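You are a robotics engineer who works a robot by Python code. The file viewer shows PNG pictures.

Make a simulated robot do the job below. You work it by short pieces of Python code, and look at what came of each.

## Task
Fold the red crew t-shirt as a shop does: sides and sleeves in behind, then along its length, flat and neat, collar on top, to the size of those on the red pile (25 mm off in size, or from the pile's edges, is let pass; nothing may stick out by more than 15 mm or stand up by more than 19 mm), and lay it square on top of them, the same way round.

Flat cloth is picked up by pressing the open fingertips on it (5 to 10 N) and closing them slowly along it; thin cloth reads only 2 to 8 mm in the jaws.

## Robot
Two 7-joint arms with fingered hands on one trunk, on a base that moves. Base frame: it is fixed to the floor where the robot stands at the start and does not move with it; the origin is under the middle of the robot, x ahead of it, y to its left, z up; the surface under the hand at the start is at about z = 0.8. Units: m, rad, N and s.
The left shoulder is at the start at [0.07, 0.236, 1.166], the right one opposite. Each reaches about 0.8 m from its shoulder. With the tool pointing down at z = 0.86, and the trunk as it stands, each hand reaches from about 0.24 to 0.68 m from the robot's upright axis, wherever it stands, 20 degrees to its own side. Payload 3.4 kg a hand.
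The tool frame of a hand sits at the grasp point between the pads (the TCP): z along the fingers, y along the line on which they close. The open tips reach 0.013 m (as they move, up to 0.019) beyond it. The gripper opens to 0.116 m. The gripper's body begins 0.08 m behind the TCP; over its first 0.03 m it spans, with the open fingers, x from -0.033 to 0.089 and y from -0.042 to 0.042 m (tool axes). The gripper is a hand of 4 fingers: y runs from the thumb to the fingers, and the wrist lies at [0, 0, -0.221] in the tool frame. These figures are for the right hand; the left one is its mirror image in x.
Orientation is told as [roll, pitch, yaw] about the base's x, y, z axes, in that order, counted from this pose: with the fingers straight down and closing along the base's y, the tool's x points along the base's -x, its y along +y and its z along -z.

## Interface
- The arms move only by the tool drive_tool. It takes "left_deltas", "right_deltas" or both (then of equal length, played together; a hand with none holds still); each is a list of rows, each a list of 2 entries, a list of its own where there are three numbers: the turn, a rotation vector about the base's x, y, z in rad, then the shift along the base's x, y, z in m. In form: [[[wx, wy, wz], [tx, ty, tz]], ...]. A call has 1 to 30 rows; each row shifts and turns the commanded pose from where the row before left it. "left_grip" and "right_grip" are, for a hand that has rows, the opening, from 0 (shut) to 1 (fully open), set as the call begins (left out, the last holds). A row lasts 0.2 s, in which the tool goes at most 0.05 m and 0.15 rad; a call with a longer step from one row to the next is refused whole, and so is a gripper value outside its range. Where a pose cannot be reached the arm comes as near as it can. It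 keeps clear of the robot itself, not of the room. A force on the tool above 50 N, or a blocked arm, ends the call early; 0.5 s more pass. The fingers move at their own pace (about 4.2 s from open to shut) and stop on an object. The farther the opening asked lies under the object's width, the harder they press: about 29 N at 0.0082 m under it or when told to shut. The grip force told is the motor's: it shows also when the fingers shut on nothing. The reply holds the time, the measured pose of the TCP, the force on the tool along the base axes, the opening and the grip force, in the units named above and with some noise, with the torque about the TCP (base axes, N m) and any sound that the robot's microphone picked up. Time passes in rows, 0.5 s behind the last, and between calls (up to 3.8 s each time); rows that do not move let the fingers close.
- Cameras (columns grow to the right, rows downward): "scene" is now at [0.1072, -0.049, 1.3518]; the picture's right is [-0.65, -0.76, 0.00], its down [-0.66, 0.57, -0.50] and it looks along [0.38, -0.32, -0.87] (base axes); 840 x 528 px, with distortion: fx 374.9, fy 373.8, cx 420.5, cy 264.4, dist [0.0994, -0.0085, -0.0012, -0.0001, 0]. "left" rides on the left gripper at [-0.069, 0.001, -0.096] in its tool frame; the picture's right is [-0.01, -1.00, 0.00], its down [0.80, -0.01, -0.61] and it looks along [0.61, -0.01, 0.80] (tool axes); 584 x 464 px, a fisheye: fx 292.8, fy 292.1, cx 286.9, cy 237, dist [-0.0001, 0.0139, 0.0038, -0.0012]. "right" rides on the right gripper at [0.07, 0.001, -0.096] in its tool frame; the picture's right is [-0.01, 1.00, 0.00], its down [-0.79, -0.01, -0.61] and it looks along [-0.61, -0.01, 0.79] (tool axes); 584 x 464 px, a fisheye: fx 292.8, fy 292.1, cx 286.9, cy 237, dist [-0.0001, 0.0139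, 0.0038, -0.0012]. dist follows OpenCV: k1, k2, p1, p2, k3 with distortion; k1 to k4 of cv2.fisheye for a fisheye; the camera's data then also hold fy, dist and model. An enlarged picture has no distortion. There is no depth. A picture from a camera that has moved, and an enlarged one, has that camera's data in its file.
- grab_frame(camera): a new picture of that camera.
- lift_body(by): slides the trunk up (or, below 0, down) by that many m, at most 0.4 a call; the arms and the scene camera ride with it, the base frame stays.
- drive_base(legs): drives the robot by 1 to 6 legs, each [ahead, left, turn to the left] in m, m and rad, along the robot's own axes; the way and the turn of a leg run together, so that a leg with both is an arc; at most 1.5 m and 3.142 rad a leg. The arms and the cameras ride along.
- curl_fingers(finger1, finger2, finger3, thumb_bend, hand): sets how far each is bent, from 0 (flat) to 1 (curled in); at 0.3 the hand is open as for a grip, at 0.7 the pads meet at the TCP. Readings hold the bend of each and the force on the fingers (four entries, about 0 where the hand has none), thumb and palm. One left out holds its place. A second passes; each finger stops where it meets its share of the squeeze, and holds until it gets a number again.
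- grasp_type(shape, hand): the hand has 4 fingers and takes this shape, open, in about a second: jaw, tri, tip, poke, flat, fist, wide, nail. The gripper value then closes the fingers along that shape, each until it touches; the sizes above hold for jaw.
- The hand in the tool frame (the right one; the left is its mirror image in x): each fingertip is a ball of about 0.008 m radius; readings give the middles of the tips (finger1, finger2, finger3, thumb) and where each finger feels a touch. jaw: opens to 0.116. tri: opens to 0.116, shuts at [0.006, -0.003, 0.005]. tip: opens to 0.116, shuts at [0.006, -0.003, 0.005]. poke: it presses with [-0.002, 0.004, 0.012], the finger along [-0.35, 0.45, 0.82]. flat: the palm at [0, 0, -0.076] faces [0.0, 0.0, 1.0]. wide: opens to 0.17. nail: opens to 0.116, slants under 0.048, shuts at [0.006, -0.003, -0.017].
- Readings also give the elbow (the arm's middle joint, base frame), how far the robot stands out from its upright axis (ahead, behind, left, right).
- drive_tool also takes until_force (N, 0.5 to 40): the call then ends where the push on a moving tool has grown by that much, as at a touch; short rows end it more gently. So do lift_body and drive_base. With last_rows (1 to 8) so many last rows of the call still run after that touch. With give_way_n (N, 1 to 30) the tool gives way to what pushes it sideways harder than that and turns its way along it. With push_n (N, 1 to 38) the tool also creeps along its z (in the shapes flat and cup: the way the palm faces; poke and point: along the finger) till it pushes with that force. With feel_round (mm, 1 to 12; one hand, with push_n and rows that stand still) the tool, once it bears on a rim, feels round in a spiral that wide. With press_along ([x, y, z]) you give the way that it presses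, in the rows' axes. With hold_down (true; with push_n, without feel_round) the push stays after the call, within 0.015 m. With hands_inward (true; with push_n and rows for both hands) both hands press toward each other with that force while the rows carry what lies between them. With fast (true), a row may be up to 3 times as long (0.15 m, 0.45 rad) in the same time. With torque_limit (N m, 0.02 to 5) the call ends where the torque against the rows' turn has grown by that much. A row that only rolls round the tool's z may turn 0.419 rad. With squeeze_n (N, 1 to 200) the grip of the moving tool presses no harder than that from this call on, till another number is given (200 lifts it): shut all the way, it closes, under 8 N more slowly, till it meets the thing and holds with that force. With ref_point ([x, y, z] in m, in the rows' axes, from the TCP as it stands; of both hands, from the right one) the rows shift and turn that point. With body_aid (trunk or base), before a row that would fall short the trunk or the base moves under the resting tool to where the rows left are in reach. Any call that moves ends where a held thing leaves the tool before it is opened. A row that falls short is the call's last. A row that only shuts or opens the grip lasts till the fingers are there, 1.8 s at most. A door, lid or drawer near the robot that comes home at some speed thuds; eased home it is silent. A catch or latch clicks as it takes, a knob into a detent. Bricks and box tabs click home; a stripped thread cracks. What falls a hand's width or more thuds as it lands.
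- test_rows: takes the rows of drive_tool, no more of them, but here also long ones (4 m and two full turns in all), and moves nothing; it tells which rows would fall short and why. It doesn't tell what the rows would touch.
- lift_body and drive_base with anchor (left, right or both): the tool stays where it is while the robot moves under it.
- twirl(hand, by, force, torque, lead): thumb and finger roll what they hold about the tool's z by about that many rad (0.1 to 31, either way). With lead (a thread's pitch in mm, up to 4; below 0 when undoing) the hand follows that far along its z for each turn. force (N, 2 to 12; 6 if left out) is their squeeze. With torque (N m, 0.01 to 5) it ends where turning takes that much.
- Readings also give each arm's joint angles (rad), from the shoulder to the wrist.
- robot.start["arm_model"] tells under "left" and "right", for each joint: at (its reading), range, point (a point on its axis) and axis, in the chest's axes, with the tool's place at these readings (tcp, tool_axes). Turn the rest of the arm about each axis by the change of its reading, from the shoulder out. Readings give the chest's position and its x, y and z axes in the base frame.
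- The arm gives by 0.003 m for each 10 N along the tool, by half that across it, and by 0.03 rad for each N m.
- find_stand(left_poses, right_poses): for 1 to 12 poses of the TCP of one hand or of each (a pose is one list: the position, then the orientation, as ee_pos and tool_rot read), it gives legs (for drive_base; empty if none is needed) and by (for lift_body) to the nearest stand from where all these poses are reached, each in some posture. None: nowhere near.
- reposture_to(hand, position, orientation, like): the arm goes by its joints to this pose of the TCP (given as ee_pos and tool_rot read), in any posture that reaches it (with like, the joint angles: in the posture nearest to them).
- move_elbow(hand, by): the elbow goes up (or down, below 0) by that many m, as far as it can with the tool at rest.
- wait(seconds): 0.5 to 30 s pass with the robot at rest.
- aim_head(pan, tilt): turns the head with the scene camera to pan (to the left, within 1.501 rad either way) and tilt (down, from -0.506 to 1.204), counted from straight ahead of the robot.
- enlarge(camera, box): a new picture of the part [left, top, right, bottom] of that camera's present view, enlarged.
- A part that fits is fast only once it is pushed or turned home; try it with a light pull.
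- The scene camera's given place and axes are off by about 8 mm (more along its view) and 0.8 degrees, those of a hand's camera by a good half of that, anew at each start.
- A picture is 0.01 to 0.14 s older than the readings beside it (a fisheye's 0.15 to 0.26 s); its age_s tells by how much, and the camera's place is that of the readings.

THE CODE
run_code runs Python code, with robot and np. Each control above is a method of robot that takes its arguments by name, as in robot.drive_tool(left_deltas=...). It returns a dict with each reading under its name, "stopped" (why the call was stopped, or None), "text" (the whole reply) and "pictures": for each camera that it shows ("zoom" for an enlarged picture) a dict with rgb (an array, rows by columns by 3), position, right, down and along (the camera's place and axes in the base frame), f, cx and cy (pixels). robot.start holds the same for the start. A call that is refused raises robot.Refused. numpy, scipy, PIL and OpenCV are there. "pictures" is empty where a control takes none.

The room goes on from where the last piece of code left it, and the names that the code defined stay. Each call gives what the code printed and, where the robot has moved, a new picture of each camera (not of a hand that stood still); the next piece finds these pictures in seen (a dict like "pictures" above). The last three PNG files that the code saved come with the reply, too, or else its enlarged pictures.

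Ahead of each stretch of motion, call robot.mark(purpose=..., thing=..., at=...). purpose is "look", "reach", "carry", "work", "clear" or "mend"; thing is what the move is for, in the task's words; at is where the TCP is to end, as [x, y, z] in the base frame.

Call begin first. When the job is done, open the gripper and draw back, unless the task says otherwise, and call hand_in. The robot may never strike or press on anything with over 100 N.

Request:
begin()

```text
The code runs in /workdir/runs/start0.
time_s: 0.0
left_ee_pos: [0.4798, -0.0023, 1.0803]
left_tool_rot: [0.0, 0.002, 0.0]
left_ft_force: [0.0, 0.0, 0.0]
left_ft_torque: [0.0, 0.0, 0.0]
left_finger_gap: 0.1158
left_finger_force: 0.0
left_shape: jaw
left_bend: [0.3, 0.3, 0.3, 0.3]
left_finger forces: [0.0, 0.1, 0.0, 0.0, 0.0, 0.0]
left_fingertips: [[-0.0185, 0.0658, 0.0053], [0.0192, 0.0665, 0.0049], [0.019, -0.0666, 0.0047], [-0.0195, -0.0667, 0.0046]]
left_joint angles: [1.902, 0.197, -1.581, 1.326, -1.269, 1.7, -0.422]
left_elbow: [0.329, 0.262, 1.255]
right_ee_pos: [0.3037, -0.4316, 1.0671]
right_tool_rot: [0.002, 0.002, 0.0]
right_ft_force: [0.0, 0.0, 0.0]
right_ft_torque: [0.0, 0.0, 0.0]
right_finger_gap: 0.1158
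right_finger_force: 0.1
right_shape: jaw
right_bend: [0.3, 0.3, 0.3, 0.3]
right_finger forces: [0.0, 0.1, 0.0, 0.0, 0.0, 0.0]
right_fingertips: [[0.019, 0.0659, 0.0049], [-0.019, 0.0654, 0.005], [-0.0188, -0.0663, 0.0045], [0.0194, -0.0667, 0.0057]]
right_joint angles: [-1.157, 1.349, 1.639, 2.15, 1.765, -2.012, -1.175]
right_elbow: [0.04, -0.509, 1.155]
trunk travel left (down, up): [-0.673, 0.267]
robot x, y, heading: [-0.0007, 0.0004, 0.0]
stands out: [0.58, 0.26, 0.32, 0.57]
chest position: [0.0025, -0.0018, 1.1663]
chest axes: [[1.0, 0.0, -0.0022], [0.0, 1.0, 0.0016], [0.0022, -0.0016, 1.0]]
head pan, tilt: [-0.71, 1.049]
at 0 s; pictures: scene, right, left
```

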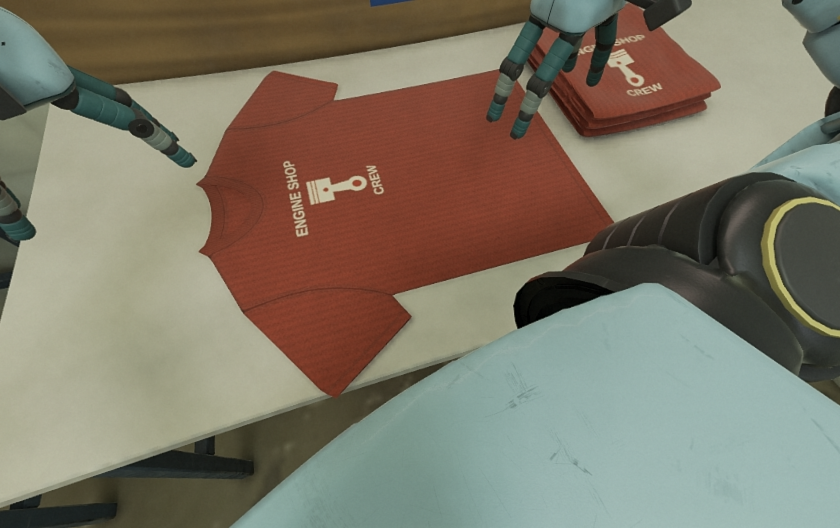

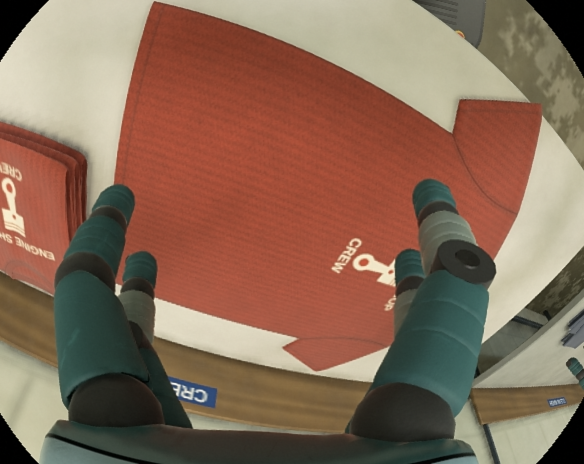

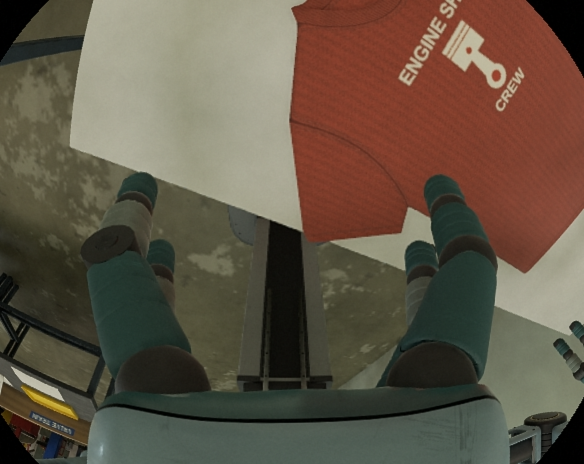

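```python
import numpy as np, cv2, json
from PIL import Image
np.set_printoptions(precision=4, suppress=True)
print(robot.start.keys())
for k,v in robot.start['pictures'].items():
    print(k,{a:(b if a!='rgb' else b.shape) for a,b in v.items()})
print(robot.start['arm_model'])
print([m for m in dir(robot) if not m.startswith('_')])
import os; print(os.getcwd(), os.listdir('.'))
```

```text
dict_keys(['stopped', 'text', 'time_s', 'left_ee_pos', 'left_tool_rot', 'left_ft_force', 'left_ft_torque', 'left_finger_gap', 'left_finger_force', 'left_shape', 'left_bend', 'left_finger forces', 'left_fingertips', 'left_joint angles', 'left_elbow', 'right_ee_pos', 'right_tool_rot', 'right_ft_force', 'right_ft_torque', 'right_finger_gap', 'right_finger_force', 'right_shape', 'right_bend', 'right_finger forces', 'right_fingertips', 'right_joint angles', 'right_elbow', 'trunk travel left (down, up)', 'robot x, y, heading', 'stands out', 'chest position', 'chest axes', 'head pan, tilt', 'pictures', 'arm_model'])
scene {'position': array([ 0.1072, -0.049 ,  1.3518]), 'right': array([-0.6526, -0.7577,  0.0002]), 'down': array([-0.6581,  0.5667, -0.4957]), 'along': array([ 0.3755, -0.3237, -0.8685]), 'f': 374.9, 'cx': 420.5, 'cy': 264.4, 'fy': 373.8, 'dist': array([ 0.0994, -0.0085, -0.0012, -0.0001,  0.    ]), 'model': 'radial', 'age_s': 0.037, 'rgb': (528, 840, 3)}
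right {'position': array([ 0.2342, -0.4306,  1.1637]), 'right': array([0.011 , 1.    , 0.0018]), 'down': array([ 0.7952, -0.0099,  0.6063]), 'along': array([ 0.6063, -0.0053, -0.7953]), 'f': 292.8, 'cx': 286.9, 'cy': 237.0, 'fy': 292.1, 'dist': array([-0.0001,  0.0139,  0.0038, -0.0012]), 'model': 'fisheye', 'age_s': 0.228, 'rgb': (464, 584, 3)}
left {'position': array([ 0.5504, -0.0011,  1.1768]), 'right': array([ 0.007 , -1.    , -0.0012]), 'down': array([-0.7944, -0.0063,  0.6074]), 'along': array([-0.6074, -0.0034, -0.7944]), 'f': 292.8, 'cx': 286.9, 'cy': 237.0, 'fy': 292.1, 'dist': array([-0.0001,  0.0139,  0.0038, -0.0012]), 'model': 'fisheye', 'age_s': 0.198, 'rgb': (464, 584, 3)}
{'left': {'at': [1.90171, 0.19757, -1.58074, 1.32645, -1.26816, 1.6996, -0.42307], 'range': [[-1.15192, 2.96706], [-0.40143, 2.56563], [-2.56563, 2.56563], [0.03491, 2.51327], [-2.86234, 2.86234], [-2.00713, 2.00713], [-3.00197, 3.00197]], 'point': [[0.0675, 0.171, 0.0], [0.0675, 0.2379, -0.0001], [0.1435, 0.2541, 0.0261], [0.3263, 0.2636, 0.0891], [0.3904, 0.1881, 0.1104], [0.4744, 0.0016, 0.1376], [0.4746, 0.0015, 0.0826]], 'axis': [[0.0, -1.0, 0.0016], [-0.3269, 0.0015, 0.9451], [-0.9267, -0.1967, -0.3202], [0.325, 0.0083, -0.9457], [-0.4072, 0.9037, -0.132], [0.9116, 0.411, 0.0017], [-0.003, 0.0025, 1.0]], 'slides': [False, False, False, False, False, False, False], 'tcp': [0.4751, 0.0011, -0.0838], 'tool_axes': [[-1.0, -0.0005, -0.003], [-0.0005, 1.0, -0.0025], [0.003, -0.0025, -1.0]]}, 'right': {'at': [-1.15646, 1.34827, 1.63834, 2.15007, 1.76383, -2.01219, -1.17426], 'range': [[-1.15192, 2.96706], [-0.40143, 2.56563], [-2.56563, 2.56563], [0.03491, 2.51327], [-2.86234, 2.86234], [-2.00713, 2.00713], [-3.00197, 3.00197]], 'point': [[0.0675, -0.1673, 0.0005], [0.0675, -0.2342, 0.0006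], [0.0509, -0.3143, -0.0066], [0.037, -0.5073, -0.0103], [0.1266, -0.5001, 0.0364], [0.2984, -0.4278, 0.125], [0.2985, -0.4279, 0.07]], 'axis': [[0.0, -1.0, 0.0016], [-0.4045, 0.0014, 0.9145], [-0.2018, -0.9755, -0.0877], [-0.4638, 0.0163, 0.8858], [0.8324, 0.3504, 0.4294], [0.3868, -0.9222, 0.0029], [0.0034, -0.0017, -1.0]], 'slides': [False, False, False, False, False, False, False], 'tcp': [0.2991, -0.4282, -0.0964], 'tool_axes': [[-1.0, -0.0006, -0.0034], [-0.0006, 1.0, -0.0017], [0.0034, -0.0017, -1.0]]}}
['Refused', 'start']
/workdir/runs/start0 ['now.json', '.link', '.new', '.mark', '.shown', 'printed.txt', 'pics']
at 0 s; pictures: none, as the robot has not moved
```

```python
def ray(p,uv):
    uv=np.atleast_2d(np.array(uv,float))
    K=np.array([[p['f'],0,p['cx']],[0,p.get('fy',p['f']),p['cy']],[0,0,1]])
    m=p.get('model',None)
    if m=='fisheye':
        xd=(uv[:,0]-K[0,2])/K[0,0]; yd=(uv[:,1]-K[1,2])/K[1,1]
        rd=np.hypot(xd,yd); th=rd.copy(); k=p['dist']
        for _ in range(20):
            f=th*(1+k[0]*th**2+k[1]*th**4+k[2]*th**6+k[3]*th**8)-rd
            df=1+3*k[0]*th**2+5*k[1]*th**4+7*k[2]*th**6+9*k[3]*th**8
            th-=f/df
        s=np.sin(th)/np.maximum(rd,1e-9)
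        d=np.stack([xd*s,yd*s,np.cos(th)],1)
    elif m=='radial':
        n=cv2.undistortPointsIter(uv.reshape(-1,1,2),K,np.array(p['dist']),None,None,(3,50,1e-9)).reshape(-1,2)
        d=np.c_[n,np.ones(len(n))]
    else:
        d=np.c_[(uv[:,0]-K[0,2])/K[0,0],(uv[:,1]-K[1,2])/K[1,1],np.ones(len(uv))]
    R=np.array([p['right'],p['down'],p['along']])
    d=d@R
    return d/np.linalg.norm(d,axis=1,keepdims=True)
def onz(p,uv,z):
    d=ray(p,uv); o=np.array(p['position'])
    t=(z-o[2])/d[:,2]
    return o+d*t[:,None]
def proj(p,P):
    P=np.atleast_2d(np.array(P,float))
    R=np.array([p['right'],p['down'],p['along']])
    c=(P-np.array(p['position']))@R.T
    m=p.get('model',None); fy=p.get('fy',p['f'])
    if m=='fisheye':
        r=np.hypot(c[:,0],c[:,1]); th=np.arctan2(r,c[:,2]); k=p['dist']
        td=th*(1+k[0]*th**2+k[1]*th**4+k[2]*th**6+k[3]*th**8)
        x=c[:,0]/np.maximum(r,1e-9)*td; y=c[:,1]/np.maximum(r,1e-9)*td
    else:
        zz=np.where(c[:,2]>1e-3,c[:,2],np.nan)
        x=c[:,0]/zz; y=c[:,1]/zz
        if m=='radial':
            k1,k2,p1,p2,k3=p['dist']; r2=x*x+y*y
            g=1+k1*r2+k2*r2**2+k3*r2**3
            x,y=x*g+2*p1*x*y+p2*(r2+2*x*x), y*g+p1*(r2+2*y*y)+2*p2*x*y
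            x=np.where(r2>4,np.nan,x)
    return np.c_[x*p['f']+p['cx'],y*fy+p['cy']]
def tri(obs):
    A=np.zeros((3,3)); b=np.zeros(3); L=[]
    for p,uv in obs:
        d=ray(p,uv)[0]; o=np.array(p['position']); M=np.eye(3)-np.outer(d,d); A+=M; b+=M@o; L.append((M,o))
    x=np.linalg.solve(A,b)
    return x,[round(float(np.linalg.norm(M@(x-o))),4) for M,o in L]
def ortho(p,z,xr=(-0.1,0.9),yr=(-1.0,0.4),s=0.0015,name=None,grid=0.1):
    # picture: up = +x, left = +y
    xs=np.arange(xr[1],xr[0],-s); ys=np.arange(yr[1],yr[0],-s)
    X,Y=np.meshgrid(xs,ys,indexing='ij')
    uv=proj(p,np.c_[X.ravel(),Y.ravel(),np.full(X.size,z)]); uv=np.nan_to_num(uv,nan=-10)
    im=cv2.remap(np.ascontiguousarray(p['rgb']),uv[:,0].reshape(X.shape).astype(np.float32),uv[:,1].reshape(X.shape).astype(np.float32),cv2.INTER_CUBIC)
    if grid:
        ov=im.copy()
        for gx in np.arange(np.ceil(xr[0]/grid)*grid,xr[1],grid):
            r=int(round((xr[1]-gx)/s)); cv2.line(ov,(0,r),(im.shape[1],r),(0,255,255),1); cv2.putText(im,'%.2f'%gx,(2,r-2),0,0.4,(0,0,255),1); cv2.putText(ov,'%.2f'%gx,(2,r-2),0,0.4,(0,0,255),1)
        for gy in np.arange(np.ceil(yr[0]/grid)*grid,yr[1],grid):
            c=int(round((yr[1]-gy)/s)); cv2.line(ov,(c,0),(c,im.shape[0]),(0,255,255),1); cv2.putText(im,'%.2f'%gy,(c+2,12),0,0.4,(0,0,255),1); cv2.putText(ov,'%.2f'%gy,(c+2,12),0,0.4,(0,0,255),1)
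        im=cv2.addWeighted(im,0.7,ov,0.3,0)
    if name: Image.fromarray(im).save(name)
    return im
S0=robot.start['pictures']
for k in S0: ortho(S0[k],0.8,name=f'o_{k}.png')
```

```text
at 0 s; pictures: o_scene.png, o_right.png, o_left.png
```

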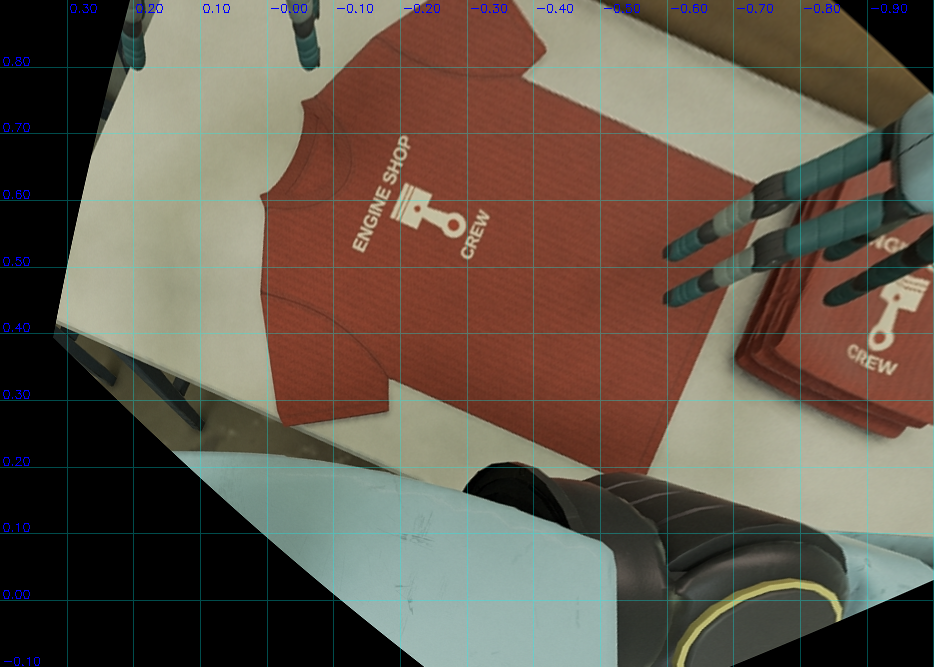

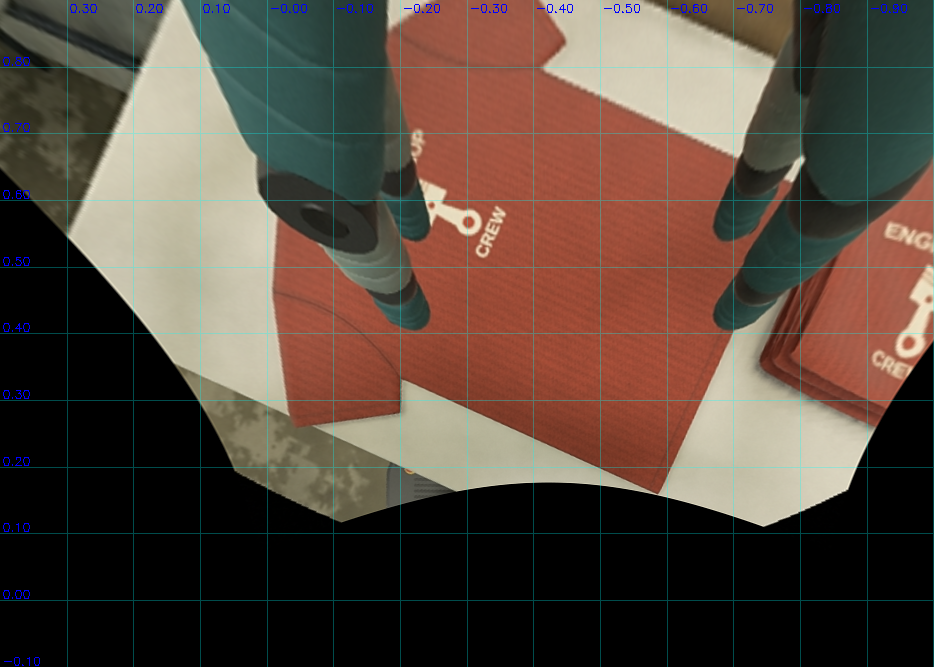

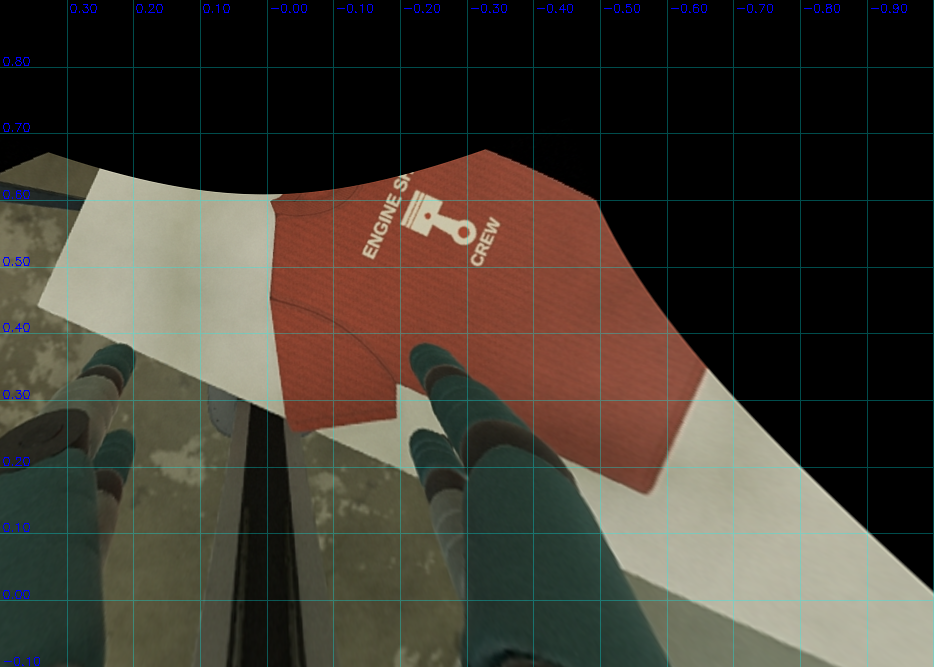

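```python
Z={}
Z['pile_s']=robot.enlarge(camera='scene',box=[520,0,740,150])['pictures']['zoom']
Z['pile_r']=robot.enlarge(camera='right',box=[0,100,160,320])['pictures']['zoom']
Z['collar']=robot.enlarge(camera='scene',box=[170,50,430,410])['pictures']['zoom']
for k,v in Z.items(): print(k,{a:(b if a!='rgb' else b.shape) for a,b in v.items()})
```

```text
pile_s {'position': array([ 0.1072, -0.049 ,  1.3518]), 'right': array([-0.6526, -0.7577,  0.0002]), 'down': array([-0.6581,  0.5667, -0.4957]), 'along': array([ 0.3755, -0.3237, -0.8685]), 'f': 1359.5, 'cx': -294.7, 'cy': 914.4, 'age_s': 0.037, 'rgb': (526, 840, 3)}
pile_r {'position': array([ 0.2342, -0.4306,  1.1637]), 'right': array([0.011 , 1.    , 0.0018]), 'down': array([ 0.7952, -0.0099,  0.6063]), 'along': array([ 0.6063, -0.0053, -0.7953]), 'f': 481.1, 'cx': 793.9, 'cy': 373.6, 'age_s': 0.228, 'rgb': (584, 584, 3)}
collar {'position': array([ 0.1072, -0.049 ,  1.3518]), 'right': array([-0.6526, -0.7577,  0.0002]), 'down': array([-0.6581,  0.5667, -0.4957]), 'along': array([ 0.3755, -0.3237, -0.8685]), 'f': 559.1, 'cx': 592.3, 'cy': 310.7, 'age_s': 0.037, 'rgb': (526, 840, 3)}
at 0 s; pictures: 002_zoom.png, 003_zoom.png, 004_zoom.png
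```

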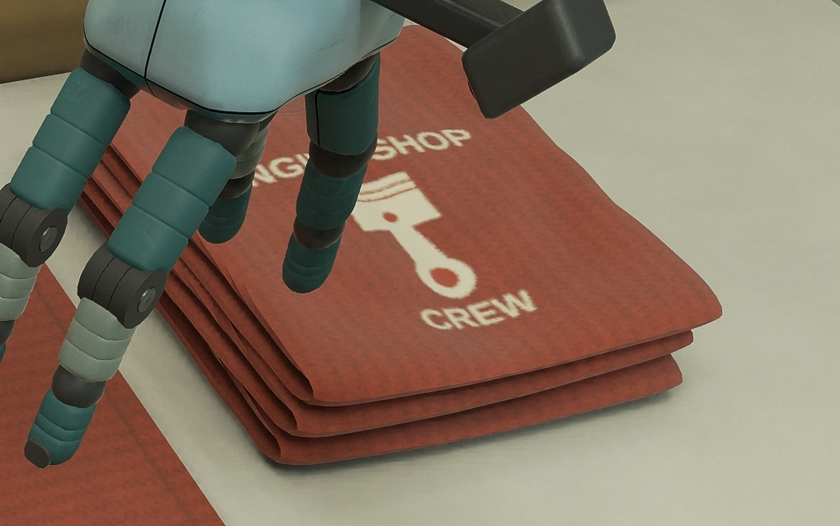

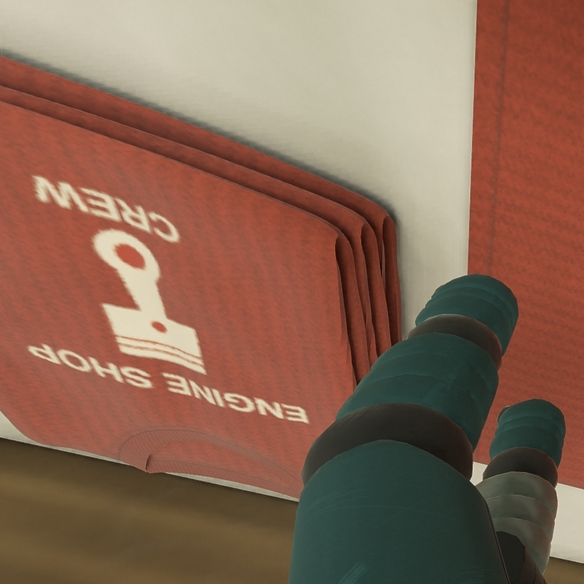

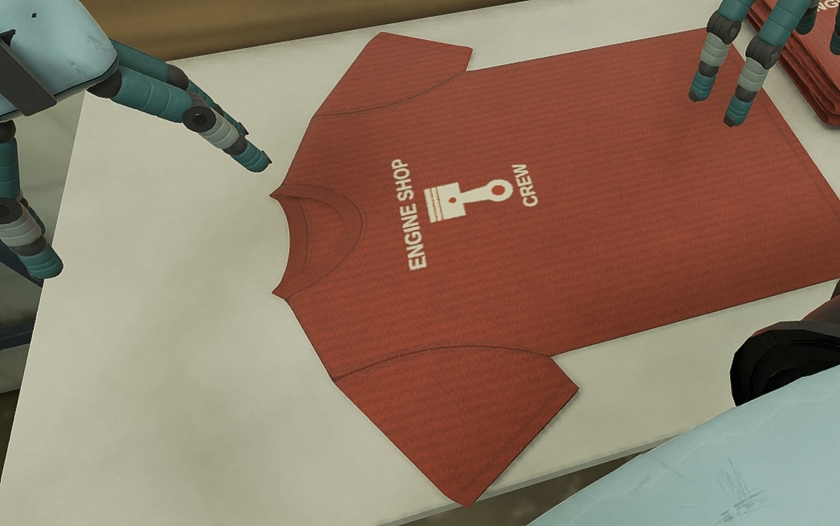

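```python
def redmask(rgb):
    f=rgb.astype(float); r,g,b=f[...,0],f[...,1],f[...,2]
    return ((r>1.45*g)&(r>1.5*b)&(r>45)).astype(np.uint8)
for k in S0:
    m=redmask(S0[k]['rgb'])
    cs,_=cv2.findContours(m,cv2.RETR_EXTERNAL,cv2.CHAIN_APPROX_NONE)
    for c in sorted(cs,key=cv2.contourArea,reverse=True)[:3]:
        if cv2.contourArea(c)<300: continue
        a=cv2.approxPolyDP(c,2.5,True).reshape(-1,2)
        print(k,[tuple(int(t) for t in x) for x in a])
pts={'sl_near_tip':dict(scene=(335,397),right=(542,103),left=(305,245)),
 'sl_near_low':dict(scene=(412,317),right=(461,99),left=(402,233)),
 'armpit_near':dict(scene=(393,295),right=(453,134),left=(408,207)),
 'hem_near':dict(right=(155,1),left=(526,273)),
 'sh_near':dict(scene=(244,313),right=(516,213),left=(289,121)),
 'collar_near':dict(scene=(198,251),left=(291,8)),
 'sl_far_low':dict(scene=(338,84),right=(282,347)),
 'sl_far_tip':dict(scene=(273,70),right=(317,371)),
 'armpit_far':dict(scene=(334,100),right=(298,339))}
for n,o in pts.items():
    print(n,tri([(S0[k],uv) for k,uv in o.items()]),[onz(S0[k],uv,0.8)[0][:2] for k,uv in o.items()])
```

```text
scene [(499, 70), (333, 100), (337, 85), (273, 71), (226, 130), (207, 174), (197, 184), (205, 190), (212, 210), (210, 234), (200, 252), (213, 261), (243, 312), (326, 393), (336, 397), (410, 317), (392, 294), (591, 241), (613, 222), (537, 112), (524, 136), (516, 139), (510, 135), (524, 95), (516, 81), (502, 116), (494, 122), (486, 118)]
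scene [(719, 84), (660, 28), (650, 31), (643, 12), (632, 3), (619, 12), (617, 37), (635, 34), (645, 37), (613, 46), (612, 51), (624, 48), (635, 61), (627, 66), (642, 75), (644, 83), (634, 87), (618, 68), (606, 65), (600, 81), (593, 87), (589, 86), (585, 76), (592, 53), (587, 52), (578, 56), (572, 71), (559, 72), (549, 91), (577, 131), (589, 136), (648, 125), (705, 108), (702, 100)]
scene [(548, 27), (543, 29), (528, 61), (536, 68), (559, 34)]
right [(153, 3), (131, 77), (117, 153), (114, 183), (122, 183), (130, 189), (135, 205), (125, 228), (123, 252), (114, 281), (122, 283), (121, 275), (128, 254), (148, 251), (157, 265), (153, 295), (220, 317), (296, 336), (297, 340), (283, 348), (318, 370), (372, 352), (392, 341), (393, 308), (386, 311), (384, 305), (396, 294), (397, 288), (377, 282), (379, 273), (356, 270), (352, 260), (367, 252), (388, 265), (402, 250), (420, 249), (420, 220), (412, 204), (412, 191), (420, 180), (434, 178), (450, 188), (458, 213), (470, 224), (479, 247), (493, 258), (519, 208), (538, 134), (540, 104), (460, 100), (453, 132), (449, 133), (381, 89), (313, 54), (221, 19)]
right [(0, 122), (0, 163), (6, 162), (22, 174), (18, 181), (0, 172), (0, 231), (8, 233), (13, 241), (8, 243), (0, 238), (0, 268), (11, 278), (27, 280), (52, 292), (55, 269), (76, 228), (85, 218), (86, 161), (69, 147)]
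left [(293, 7), (298, 36), (290, 125), (306, 238), (325, 241), (400, 232), (407, 206), (429, 215), (423, 186), (430, 176), (442, 173), (458, 183), (465, 202), (478, 215), (496, 254), (523, 271), (529, 269), (583, 207), (583, 77), (565, 47), (526, 0), (455, 0), (457, 7), (450, 18), (445, 16), (449, 11), (445, 14), (439, 11), (444, 0), (307, 0)]
sl_near_tip (array([ 0.2569, -0.0317,  0.8028]), [0.0072, 0.008, 0.0069]) [array([ 0.2619, -0.0255]), array([ 0.2581, -0.0402]), array([ 0.2458, -0.0328])]
sl_near_low (array([ 0.2801, -0.1908,  0.8013]), [0.0087, 0.006, 0.0065]) [array([ 0.2824, -0.1825]), array([ 0.2811, -0.197 ]), array([ 0.2724, -0.197 ])]
armpit_near (array([ 0.3306, -0.1914,  0.7994]), [0.0076, 0.0068, 0.0063]) [array([ 0.3315, -0.1836]), array([ 0.3329, -0.1989]), array([ 0.324 , -0.1949])]
hem_near (array([ 0.1565, -0.5836,  0.7961]), [0.0034, 0.0034]) [array([ 0.16  , -0.5841]), array([ 0.1582, -0.5751])]
sh_near (array([ 0.4583, -0.0006,  0.7976]), [0.0096, 0.0092, 0.0077]) [array([0.4579, 0.0088]), array([ 0.4613, -0.0128]), array([ 0.4519, -0.0041])]
collar_near (array([0.5953, 0.0021, 0.8156]), [0.0072, 0.0072]) [array([0.6083, 0.0109]), array([ 0.5984, -0.0051])]
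sl_far_low (array([ 0.8748, -0.4472,  0.7688]), [0.0074, 0.0074]) [array([ 0.8227, -0.42  ]), array([ 0.8368, -0.4481])]
sl_far_tip (array([ 1.001 , -0.3509,  0.7772]), [0.0073, 0.0073]) [array([ 0.9532, -0.3337]), array([ 0.9704, -0.3565])]
armpit_far (array([ 0.8358, -0.4077,  0.7686]), [0.0084, 0.0084]) [array([ 0.7846, -0.3824]), array([ 0.8018, -0.4112])]
at 0 s; pictures: none, as the robot has not moved
```

```python
TH=np.radians(-24.4)
U=np.array([np.cos(TH),np.sin(TH),0]); V=np.array([-np.sin(TH),np.cos(TH),0]); ZZ=np.array([0,0,1.])
def T(P):
    P=np.array(P,float); return np.stack([P@U,P@V,P[...,2]],-1)
def B(u,v,z): return u*U+v*V+z*ZZ
def orthoT(p,z,ur=(0.15,1.1),vr=(-1.1,0.55),s=0.0015,name=None,grid=0.1):
    us=np.arange(ur[1],ur[0],-s); vs=np.arange(vr[1],vr[0],-s)
    A,Bv=np.meshgrid(us,vs,indexing='ij')
    P=A.reshape(-1,1)*U+Bv.reshape(-1,1)*V+z*ZZ
    uv=np.nan_to_num(proj(p,P),nan=-10)
    im=cv2.remap(np.ascontiguousarray(p['rgb']),uv[:,0].reshape(A.shape).astype(np.float32),uv[:,1].reshape(A.shape).astype(np.float32),cv2.INTER_CUBIC)
    if grid:
        ov=im.copy()
        for g in np.arange(np.ceil(ur[0]/grid)*grid,ur[1],grid):
            r=int(round((ur[1]-g)/s)); cv2.line(ov,(0,r),(im.shape[1],r),(0,255,255),1)
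            for t in (im,ov): cv2.putText(t,'%.2f'%g,(2,r-2),0,0.4,(0,0,255),1)
        for g in np.arange(np.ceil(vr[0]/grid)*grid,vr[1],grid):
            c=int(round((vr[1]-g)/s)); cv2.line(ov,(c,0),(c,im.shape[0]),(0,255,255),1)
            for t in (im,ov): cv2.putText(t,'%.2f'%g,(c+2,12),0,0.4,(0,0,255),1)
        im=cv2.addWeighted(im,0.7,ov,0.3,0)
    if name: Image.fromarray(im).save(name)
    return im
orthoT(S0['scene'],0.8,name='a.png')
a=orthoT(Z['pile_s'],0.85,ur=(0.5,1.05),vr=(-0.9,-0.45),s=0.0008,grid=0.05)
b=orthoT(Z['pile_r'],0.85,ur=(0.5,1.05),vr=(-0.9,-0.45),s=0.0008,grid=0.05)
Image.fromarray(np.hstack([a,b])).save('b.png')
# piston ring centre, top near-left corner
print(T(tri([(Z['pile_s'],(446,277)),(Z['pile_r'],(132,257))])[0]),tri([(Z['pile_s'],(446,277)),(Z['pile_r'],(132,257))])[1])
print(T(tri([(Z['pile_s'],(391,218)),(Z['pile_r'],(159,327))])[0]))
print(T(tri([(Z['pile_s'],(314,402)),(Z['pile_r'],(340,232))])[0]))
```

```text
[ 0.8176 -0.7783  0.73  ] [0.0132, 0.0132]
[ 1.5875 -1.456   0.16  ]
[ 0.7116 -0.602   0.7368]
at 0 s; pictures: a.png, b.png
```

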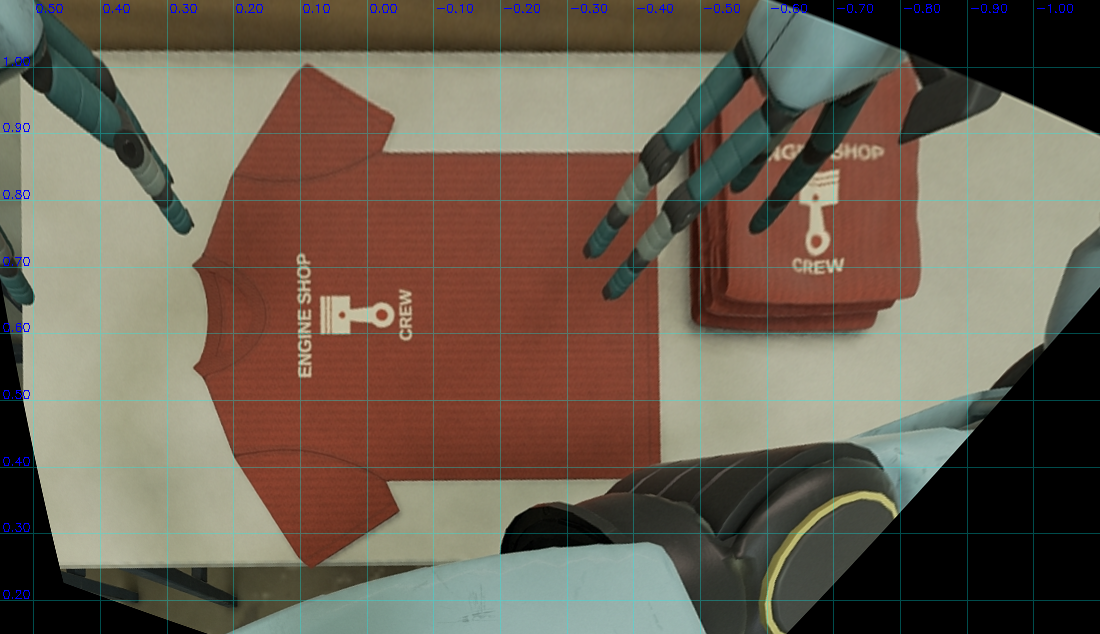

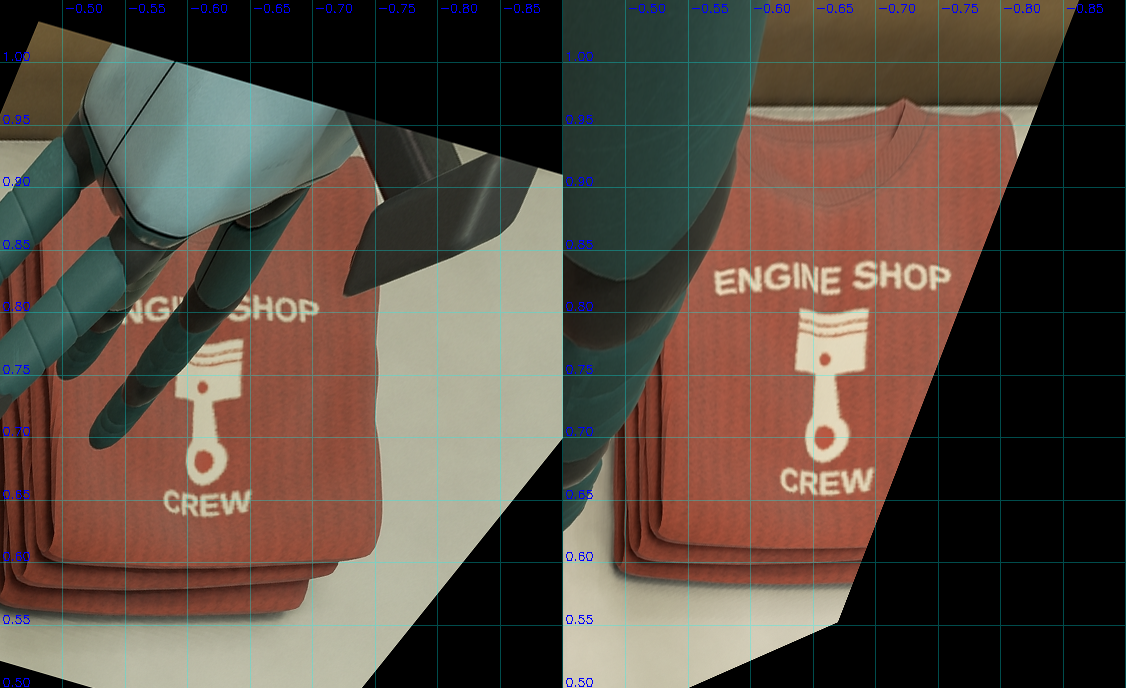

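```python
Z['col']=robot.enlarge(camera='left',box=[170,170,410,410])['pictures']['zoom']
Z['leg']=robot.enlarge(camera='scene',box=[0,330,400,528])['pictures']['zoom']
Z['base']=robot.enlarge(camera='right',box=[380,0,584,200])['pictures']['zoom']
```

```text
at 0 s; pictures: 005_zoom.png, 006_zoom.png, 007_zoom.png
```

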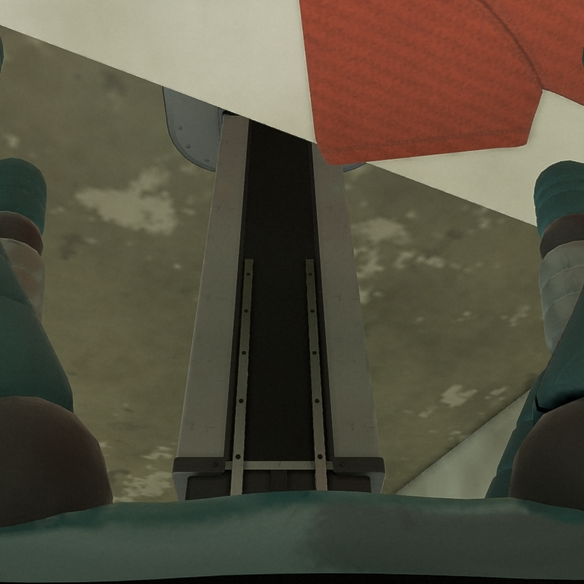

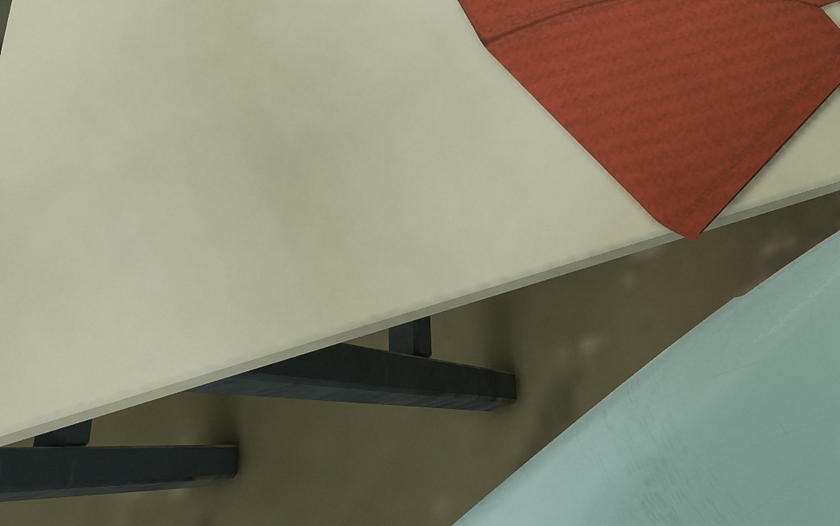

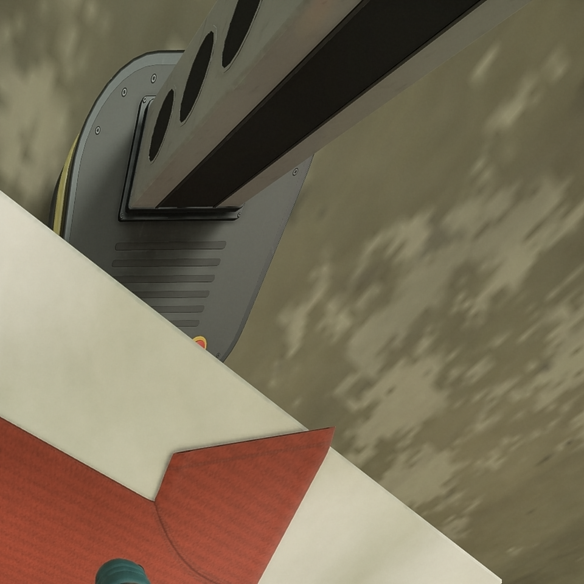

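```python
def show(r,keys=None):
    print('t',r['time_s'],'stopped',r['stopped'],'base',r['robot x, y, heading'],'chest z',r['chest position'][2])
    for h in ('left','right'):
        print(h,'T',T(r[h+'_ee_pos']),'rot',r[h+'_tool_rot'],'F',r[h+'_ft_force'],'gap',r[h+'_finger_gap'],'ff',r[h+'_finger_force'],'q',r[h+'_joint angles'])
def leg_to(r,P,head):
    x,y,h=r['robot x, y, heading']; D=np.array([P[0]-x,P[1]-y]); c,s=np.cos(h),np.sin(h)
    D=np.array([c*D[0]+s*D[1],-s*D[0]+c*D[1]]); t=head-h
    if abs(t)>1e-4:
        M=np.array([[np.sin(t)/t,-(1-np.cos(t))/t],[(1-np.cos(t))/t,np.sin(t)/t]]); D=np.linalg.solve(M,D)
    return [float(D[0]),float(D[1]),float(t)]
leg=leg_to(robot.start,B(0.0,-0.11,0),TH); print(leg)
robot.mark(purpose='reach',thing='red crew t-shirt',at=[float(x) for x in B(0.495,0.19,0.81)])
r=robot.drive_base(legs=[leg]); show(r)
r=robot.aim_head(pan=-0.15,tilt=0.85); print(r['text'])
```

```text
[-0.022647757769632623, -0.1085773991670066, -0.4258603374866164]
t 2.4 stopped None base [-0.0433, -0.0959, -0.427] chest z 1.1663
left T [ 0.4799 -0.1077  1.0802] rot [0.002, 0.002, -0.426] F [1.3, 0.6, 0.0] gap 0.1158 ff 0.1 q [1.901, 0.197, -1.581, 1.325, -1.267, 1.702, -0.424]
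right T [ 0.3035 -0.5368  1.0675] rot [0.002, 0.002, -0.424] F [0.1, -0.3, -0.1] gap 0.1158 ff 0.0 q [-1.155, 1.349, 1.639, 2.15, 1.766, -2.014, -1.173]
time_s: 3.7
left_ee_pos: [0.3922, -0.2968, 1.0803]
left_tool_rot: [0.002, 0.002, -0.426]
left_ft_force: [1.0, 0.5, 0.0]
left_ft_torque: [-0.09, 0.14, -0.02]
left_finger_gap: 0.1158
left_finger_force: 0.0
left_shape: jaw
left_bend: [0.3, 0.3, 0.3, 0.3]
left_finger forces: [0.0, 0.0, 0.1, 0.0, 0.0, 0.0]
left_fingertips: [[-0.0185, 0.0658, 0.0053], [0.0192, 0.0665, 0.0049], [0.019, -0.0666, 0.0047], [-0.0195, -0.0667, 0.0046]]
left_joint angles: [1.901, 0.197, -1.581, 1.325, -1.267, 1.702, -0.424]
left_elbow: [0.364, 0.006, 1.255]
right_ee_pos: [0.0542, -0.6147, 1.0673]
right_tool_rot: [0.002, 0.002, -0.426]
right_ft_force: [0.1, -0.4, -0.1]
right_ft_torque: [0.07, 0.02, -0.01]
right_finger_gap: 0.1158
right_finger_force: 0.1
right_shape: jaw
right_bend: [0.3, 0.3, 0.3, 0.3]
right_finger forces: [0.0, 0.0, 0.1, 0.1, 0.1, 0.0]
right_fingertips: [[0.019, 0.0659, 0.0049], [-0.019, 0.0654, 0.005], [-0.0188, -0.0663, 0.0045], [0.0194, -0.0667, 0.0057]]
right_joint angles: [-1.155, 1.347, 1.639, 2.15, 1.766, -2.014, -1.175]
right_elbow: [-0.218, -0.576, 1.155]
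trunk travel left (down, up): [-0.673, 0.267]
robot x, y, heading: [-0.0433, -0.0959, -0.427]
stands out: [0.58, 0.26, 0.32, 0.57]
chest position: [-0.0423, -0.0992, 1.1663]
chest axes: [[0.9107, -0.4132, -0.0022], [0.4132, 0.9107, 0.0016], [0.0013, -0.0023, 1.0]]
head pan, tilt: [-0.152, 0.852]
at 4 s; pictures: scene, right, left
```

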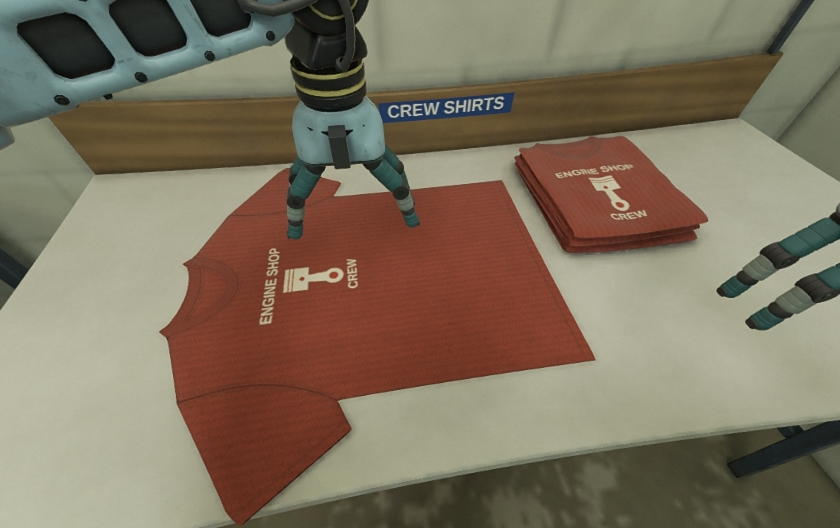

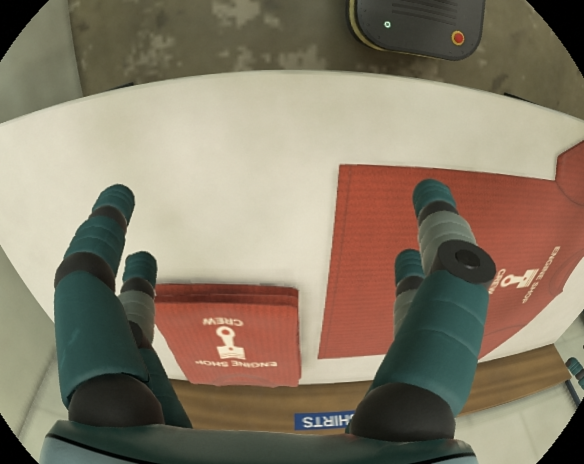

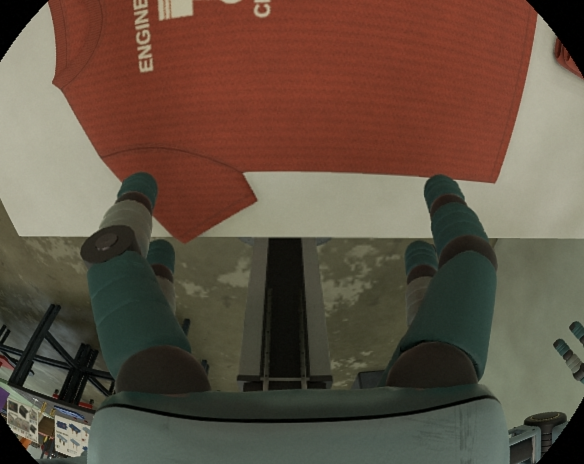

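```python
S1={k:dict(v) for k,v in seen.items()}; R1=r
Z['pile_s1']=robot.enlarge(camera='scene',box=[495,120,725,265])['pictures']['zoom']
Z['pile_r1']=robot.enlarge(camera='right',box=[140,250,320,400])['pictures']['zoom']
Image.fromarray(Z['pile_s1']['rgb']).save('a.png'); Image.fromarray(Z['pile_r1']['rgb']).save('b.png')
orthoT(S1['scene'],0.8,name='c.png')
```

```text
at 4 s; pictures: a.png, b.png, c.png
```

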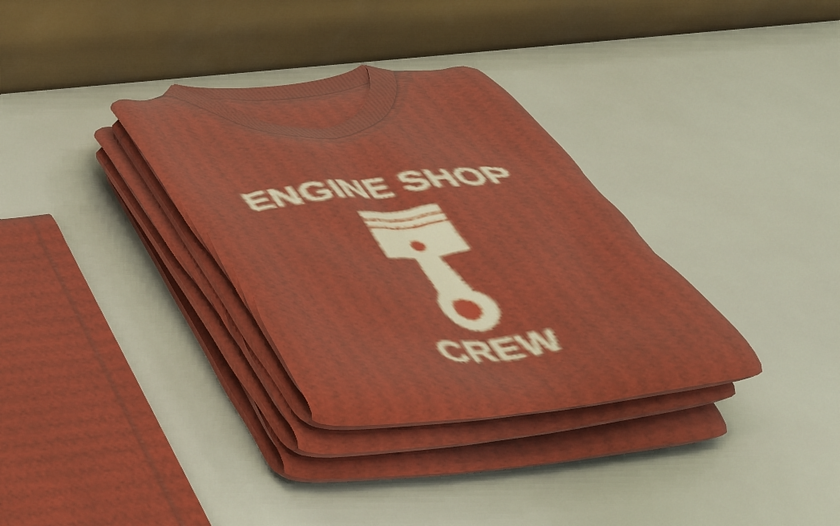

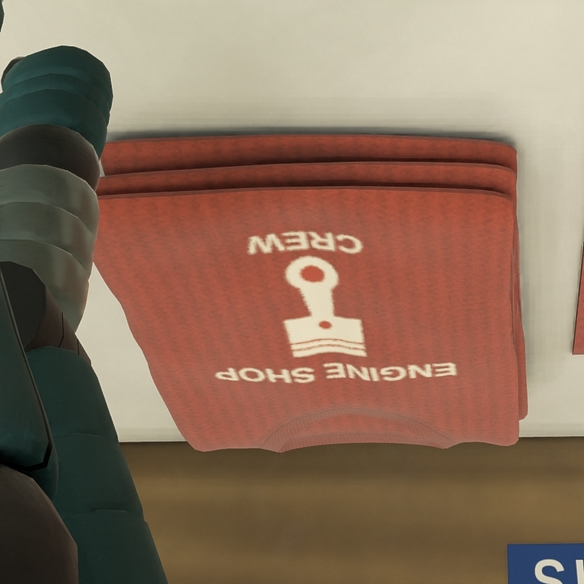

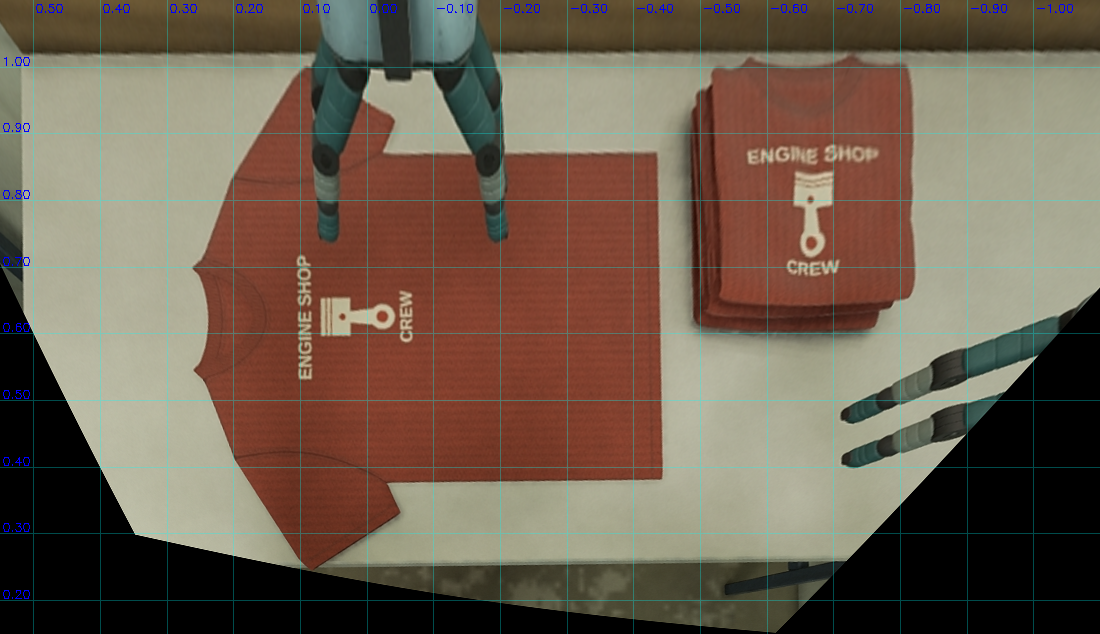

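```python
from scipy.spatial.transform import Rotation as Rot
R0T=np.diag([-1.,1,-1])
def toolR(rpy): return Rot.from_euler('xyz',rpy).as_matrix()@R0T
def tips(r,h): return np.array(r[h+'_ee_pos'])+np.array(r[h+'_fingertips'])@toolR(r[h+'_tool_rot']).T
def mark_pts(p,P,rad=0.008):
    im=p['rgb'].copy(); uv=proj(p,P)
    for q,X in zip(uv,np.atleast_2d(P)):
        if np.isfinite(q).all():
            d=(X-p['position'])@p['along'] if p.get('model')!='fisheye' else np.linalg.norm(X-p['position'])
            cv2.circle(im,(int(round(q[0])),int(round(q[1]))),max(2,int(rad*p['f']/d)),(255,255,0),1)
    return im,uv
Z['lt']=robot.enlarge(camera='scene',box=[270,170,440,270])['pictures']['zoom']
Z['rt']=robot.enlarge(camera='scene',box=[690,250,840,350])['pictures']['zoom']
im,uv=mark_pts(Z['lt'],tips(R1,'left')); print(uv); Image.fromarray(im).save('a.png')
im,uv=mark_pts(Z['rt'],tips(R1,'right')); print(uv); Image.fromarray(im).save('b.png')
a,uv=mark_pts(S1['left'],tips(R1,'left')); print(uv)
b,uv=mark_pts(S1['right'],tips(R1,'right')); print(uv)
Image.fromarray(np.hstack([a,b])).save('c.png')
```

```text
[[188.554  198.8459]
 [178.0982 305.7966]
 [762.2585 245.0543]
 [737.8882 141.0445]]
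[[ 517.4625  363.3251]
 [ 369.4473  193.6147]
 [ 989.4452  111.6691]
 [1172.5999  274.6371]]
[[135.1388 187.368 ]
 [154.4463 255.3175]
 [423.0341 256.5841]
 [446.3281 188.4109]]
[[441.5124 185.9388]
 [419.4963 254.2225]
 [152.5816 256.8657]
 [129.9447 187.5368]]
at 4 s; pictures: a.png, b.png, c.png
```

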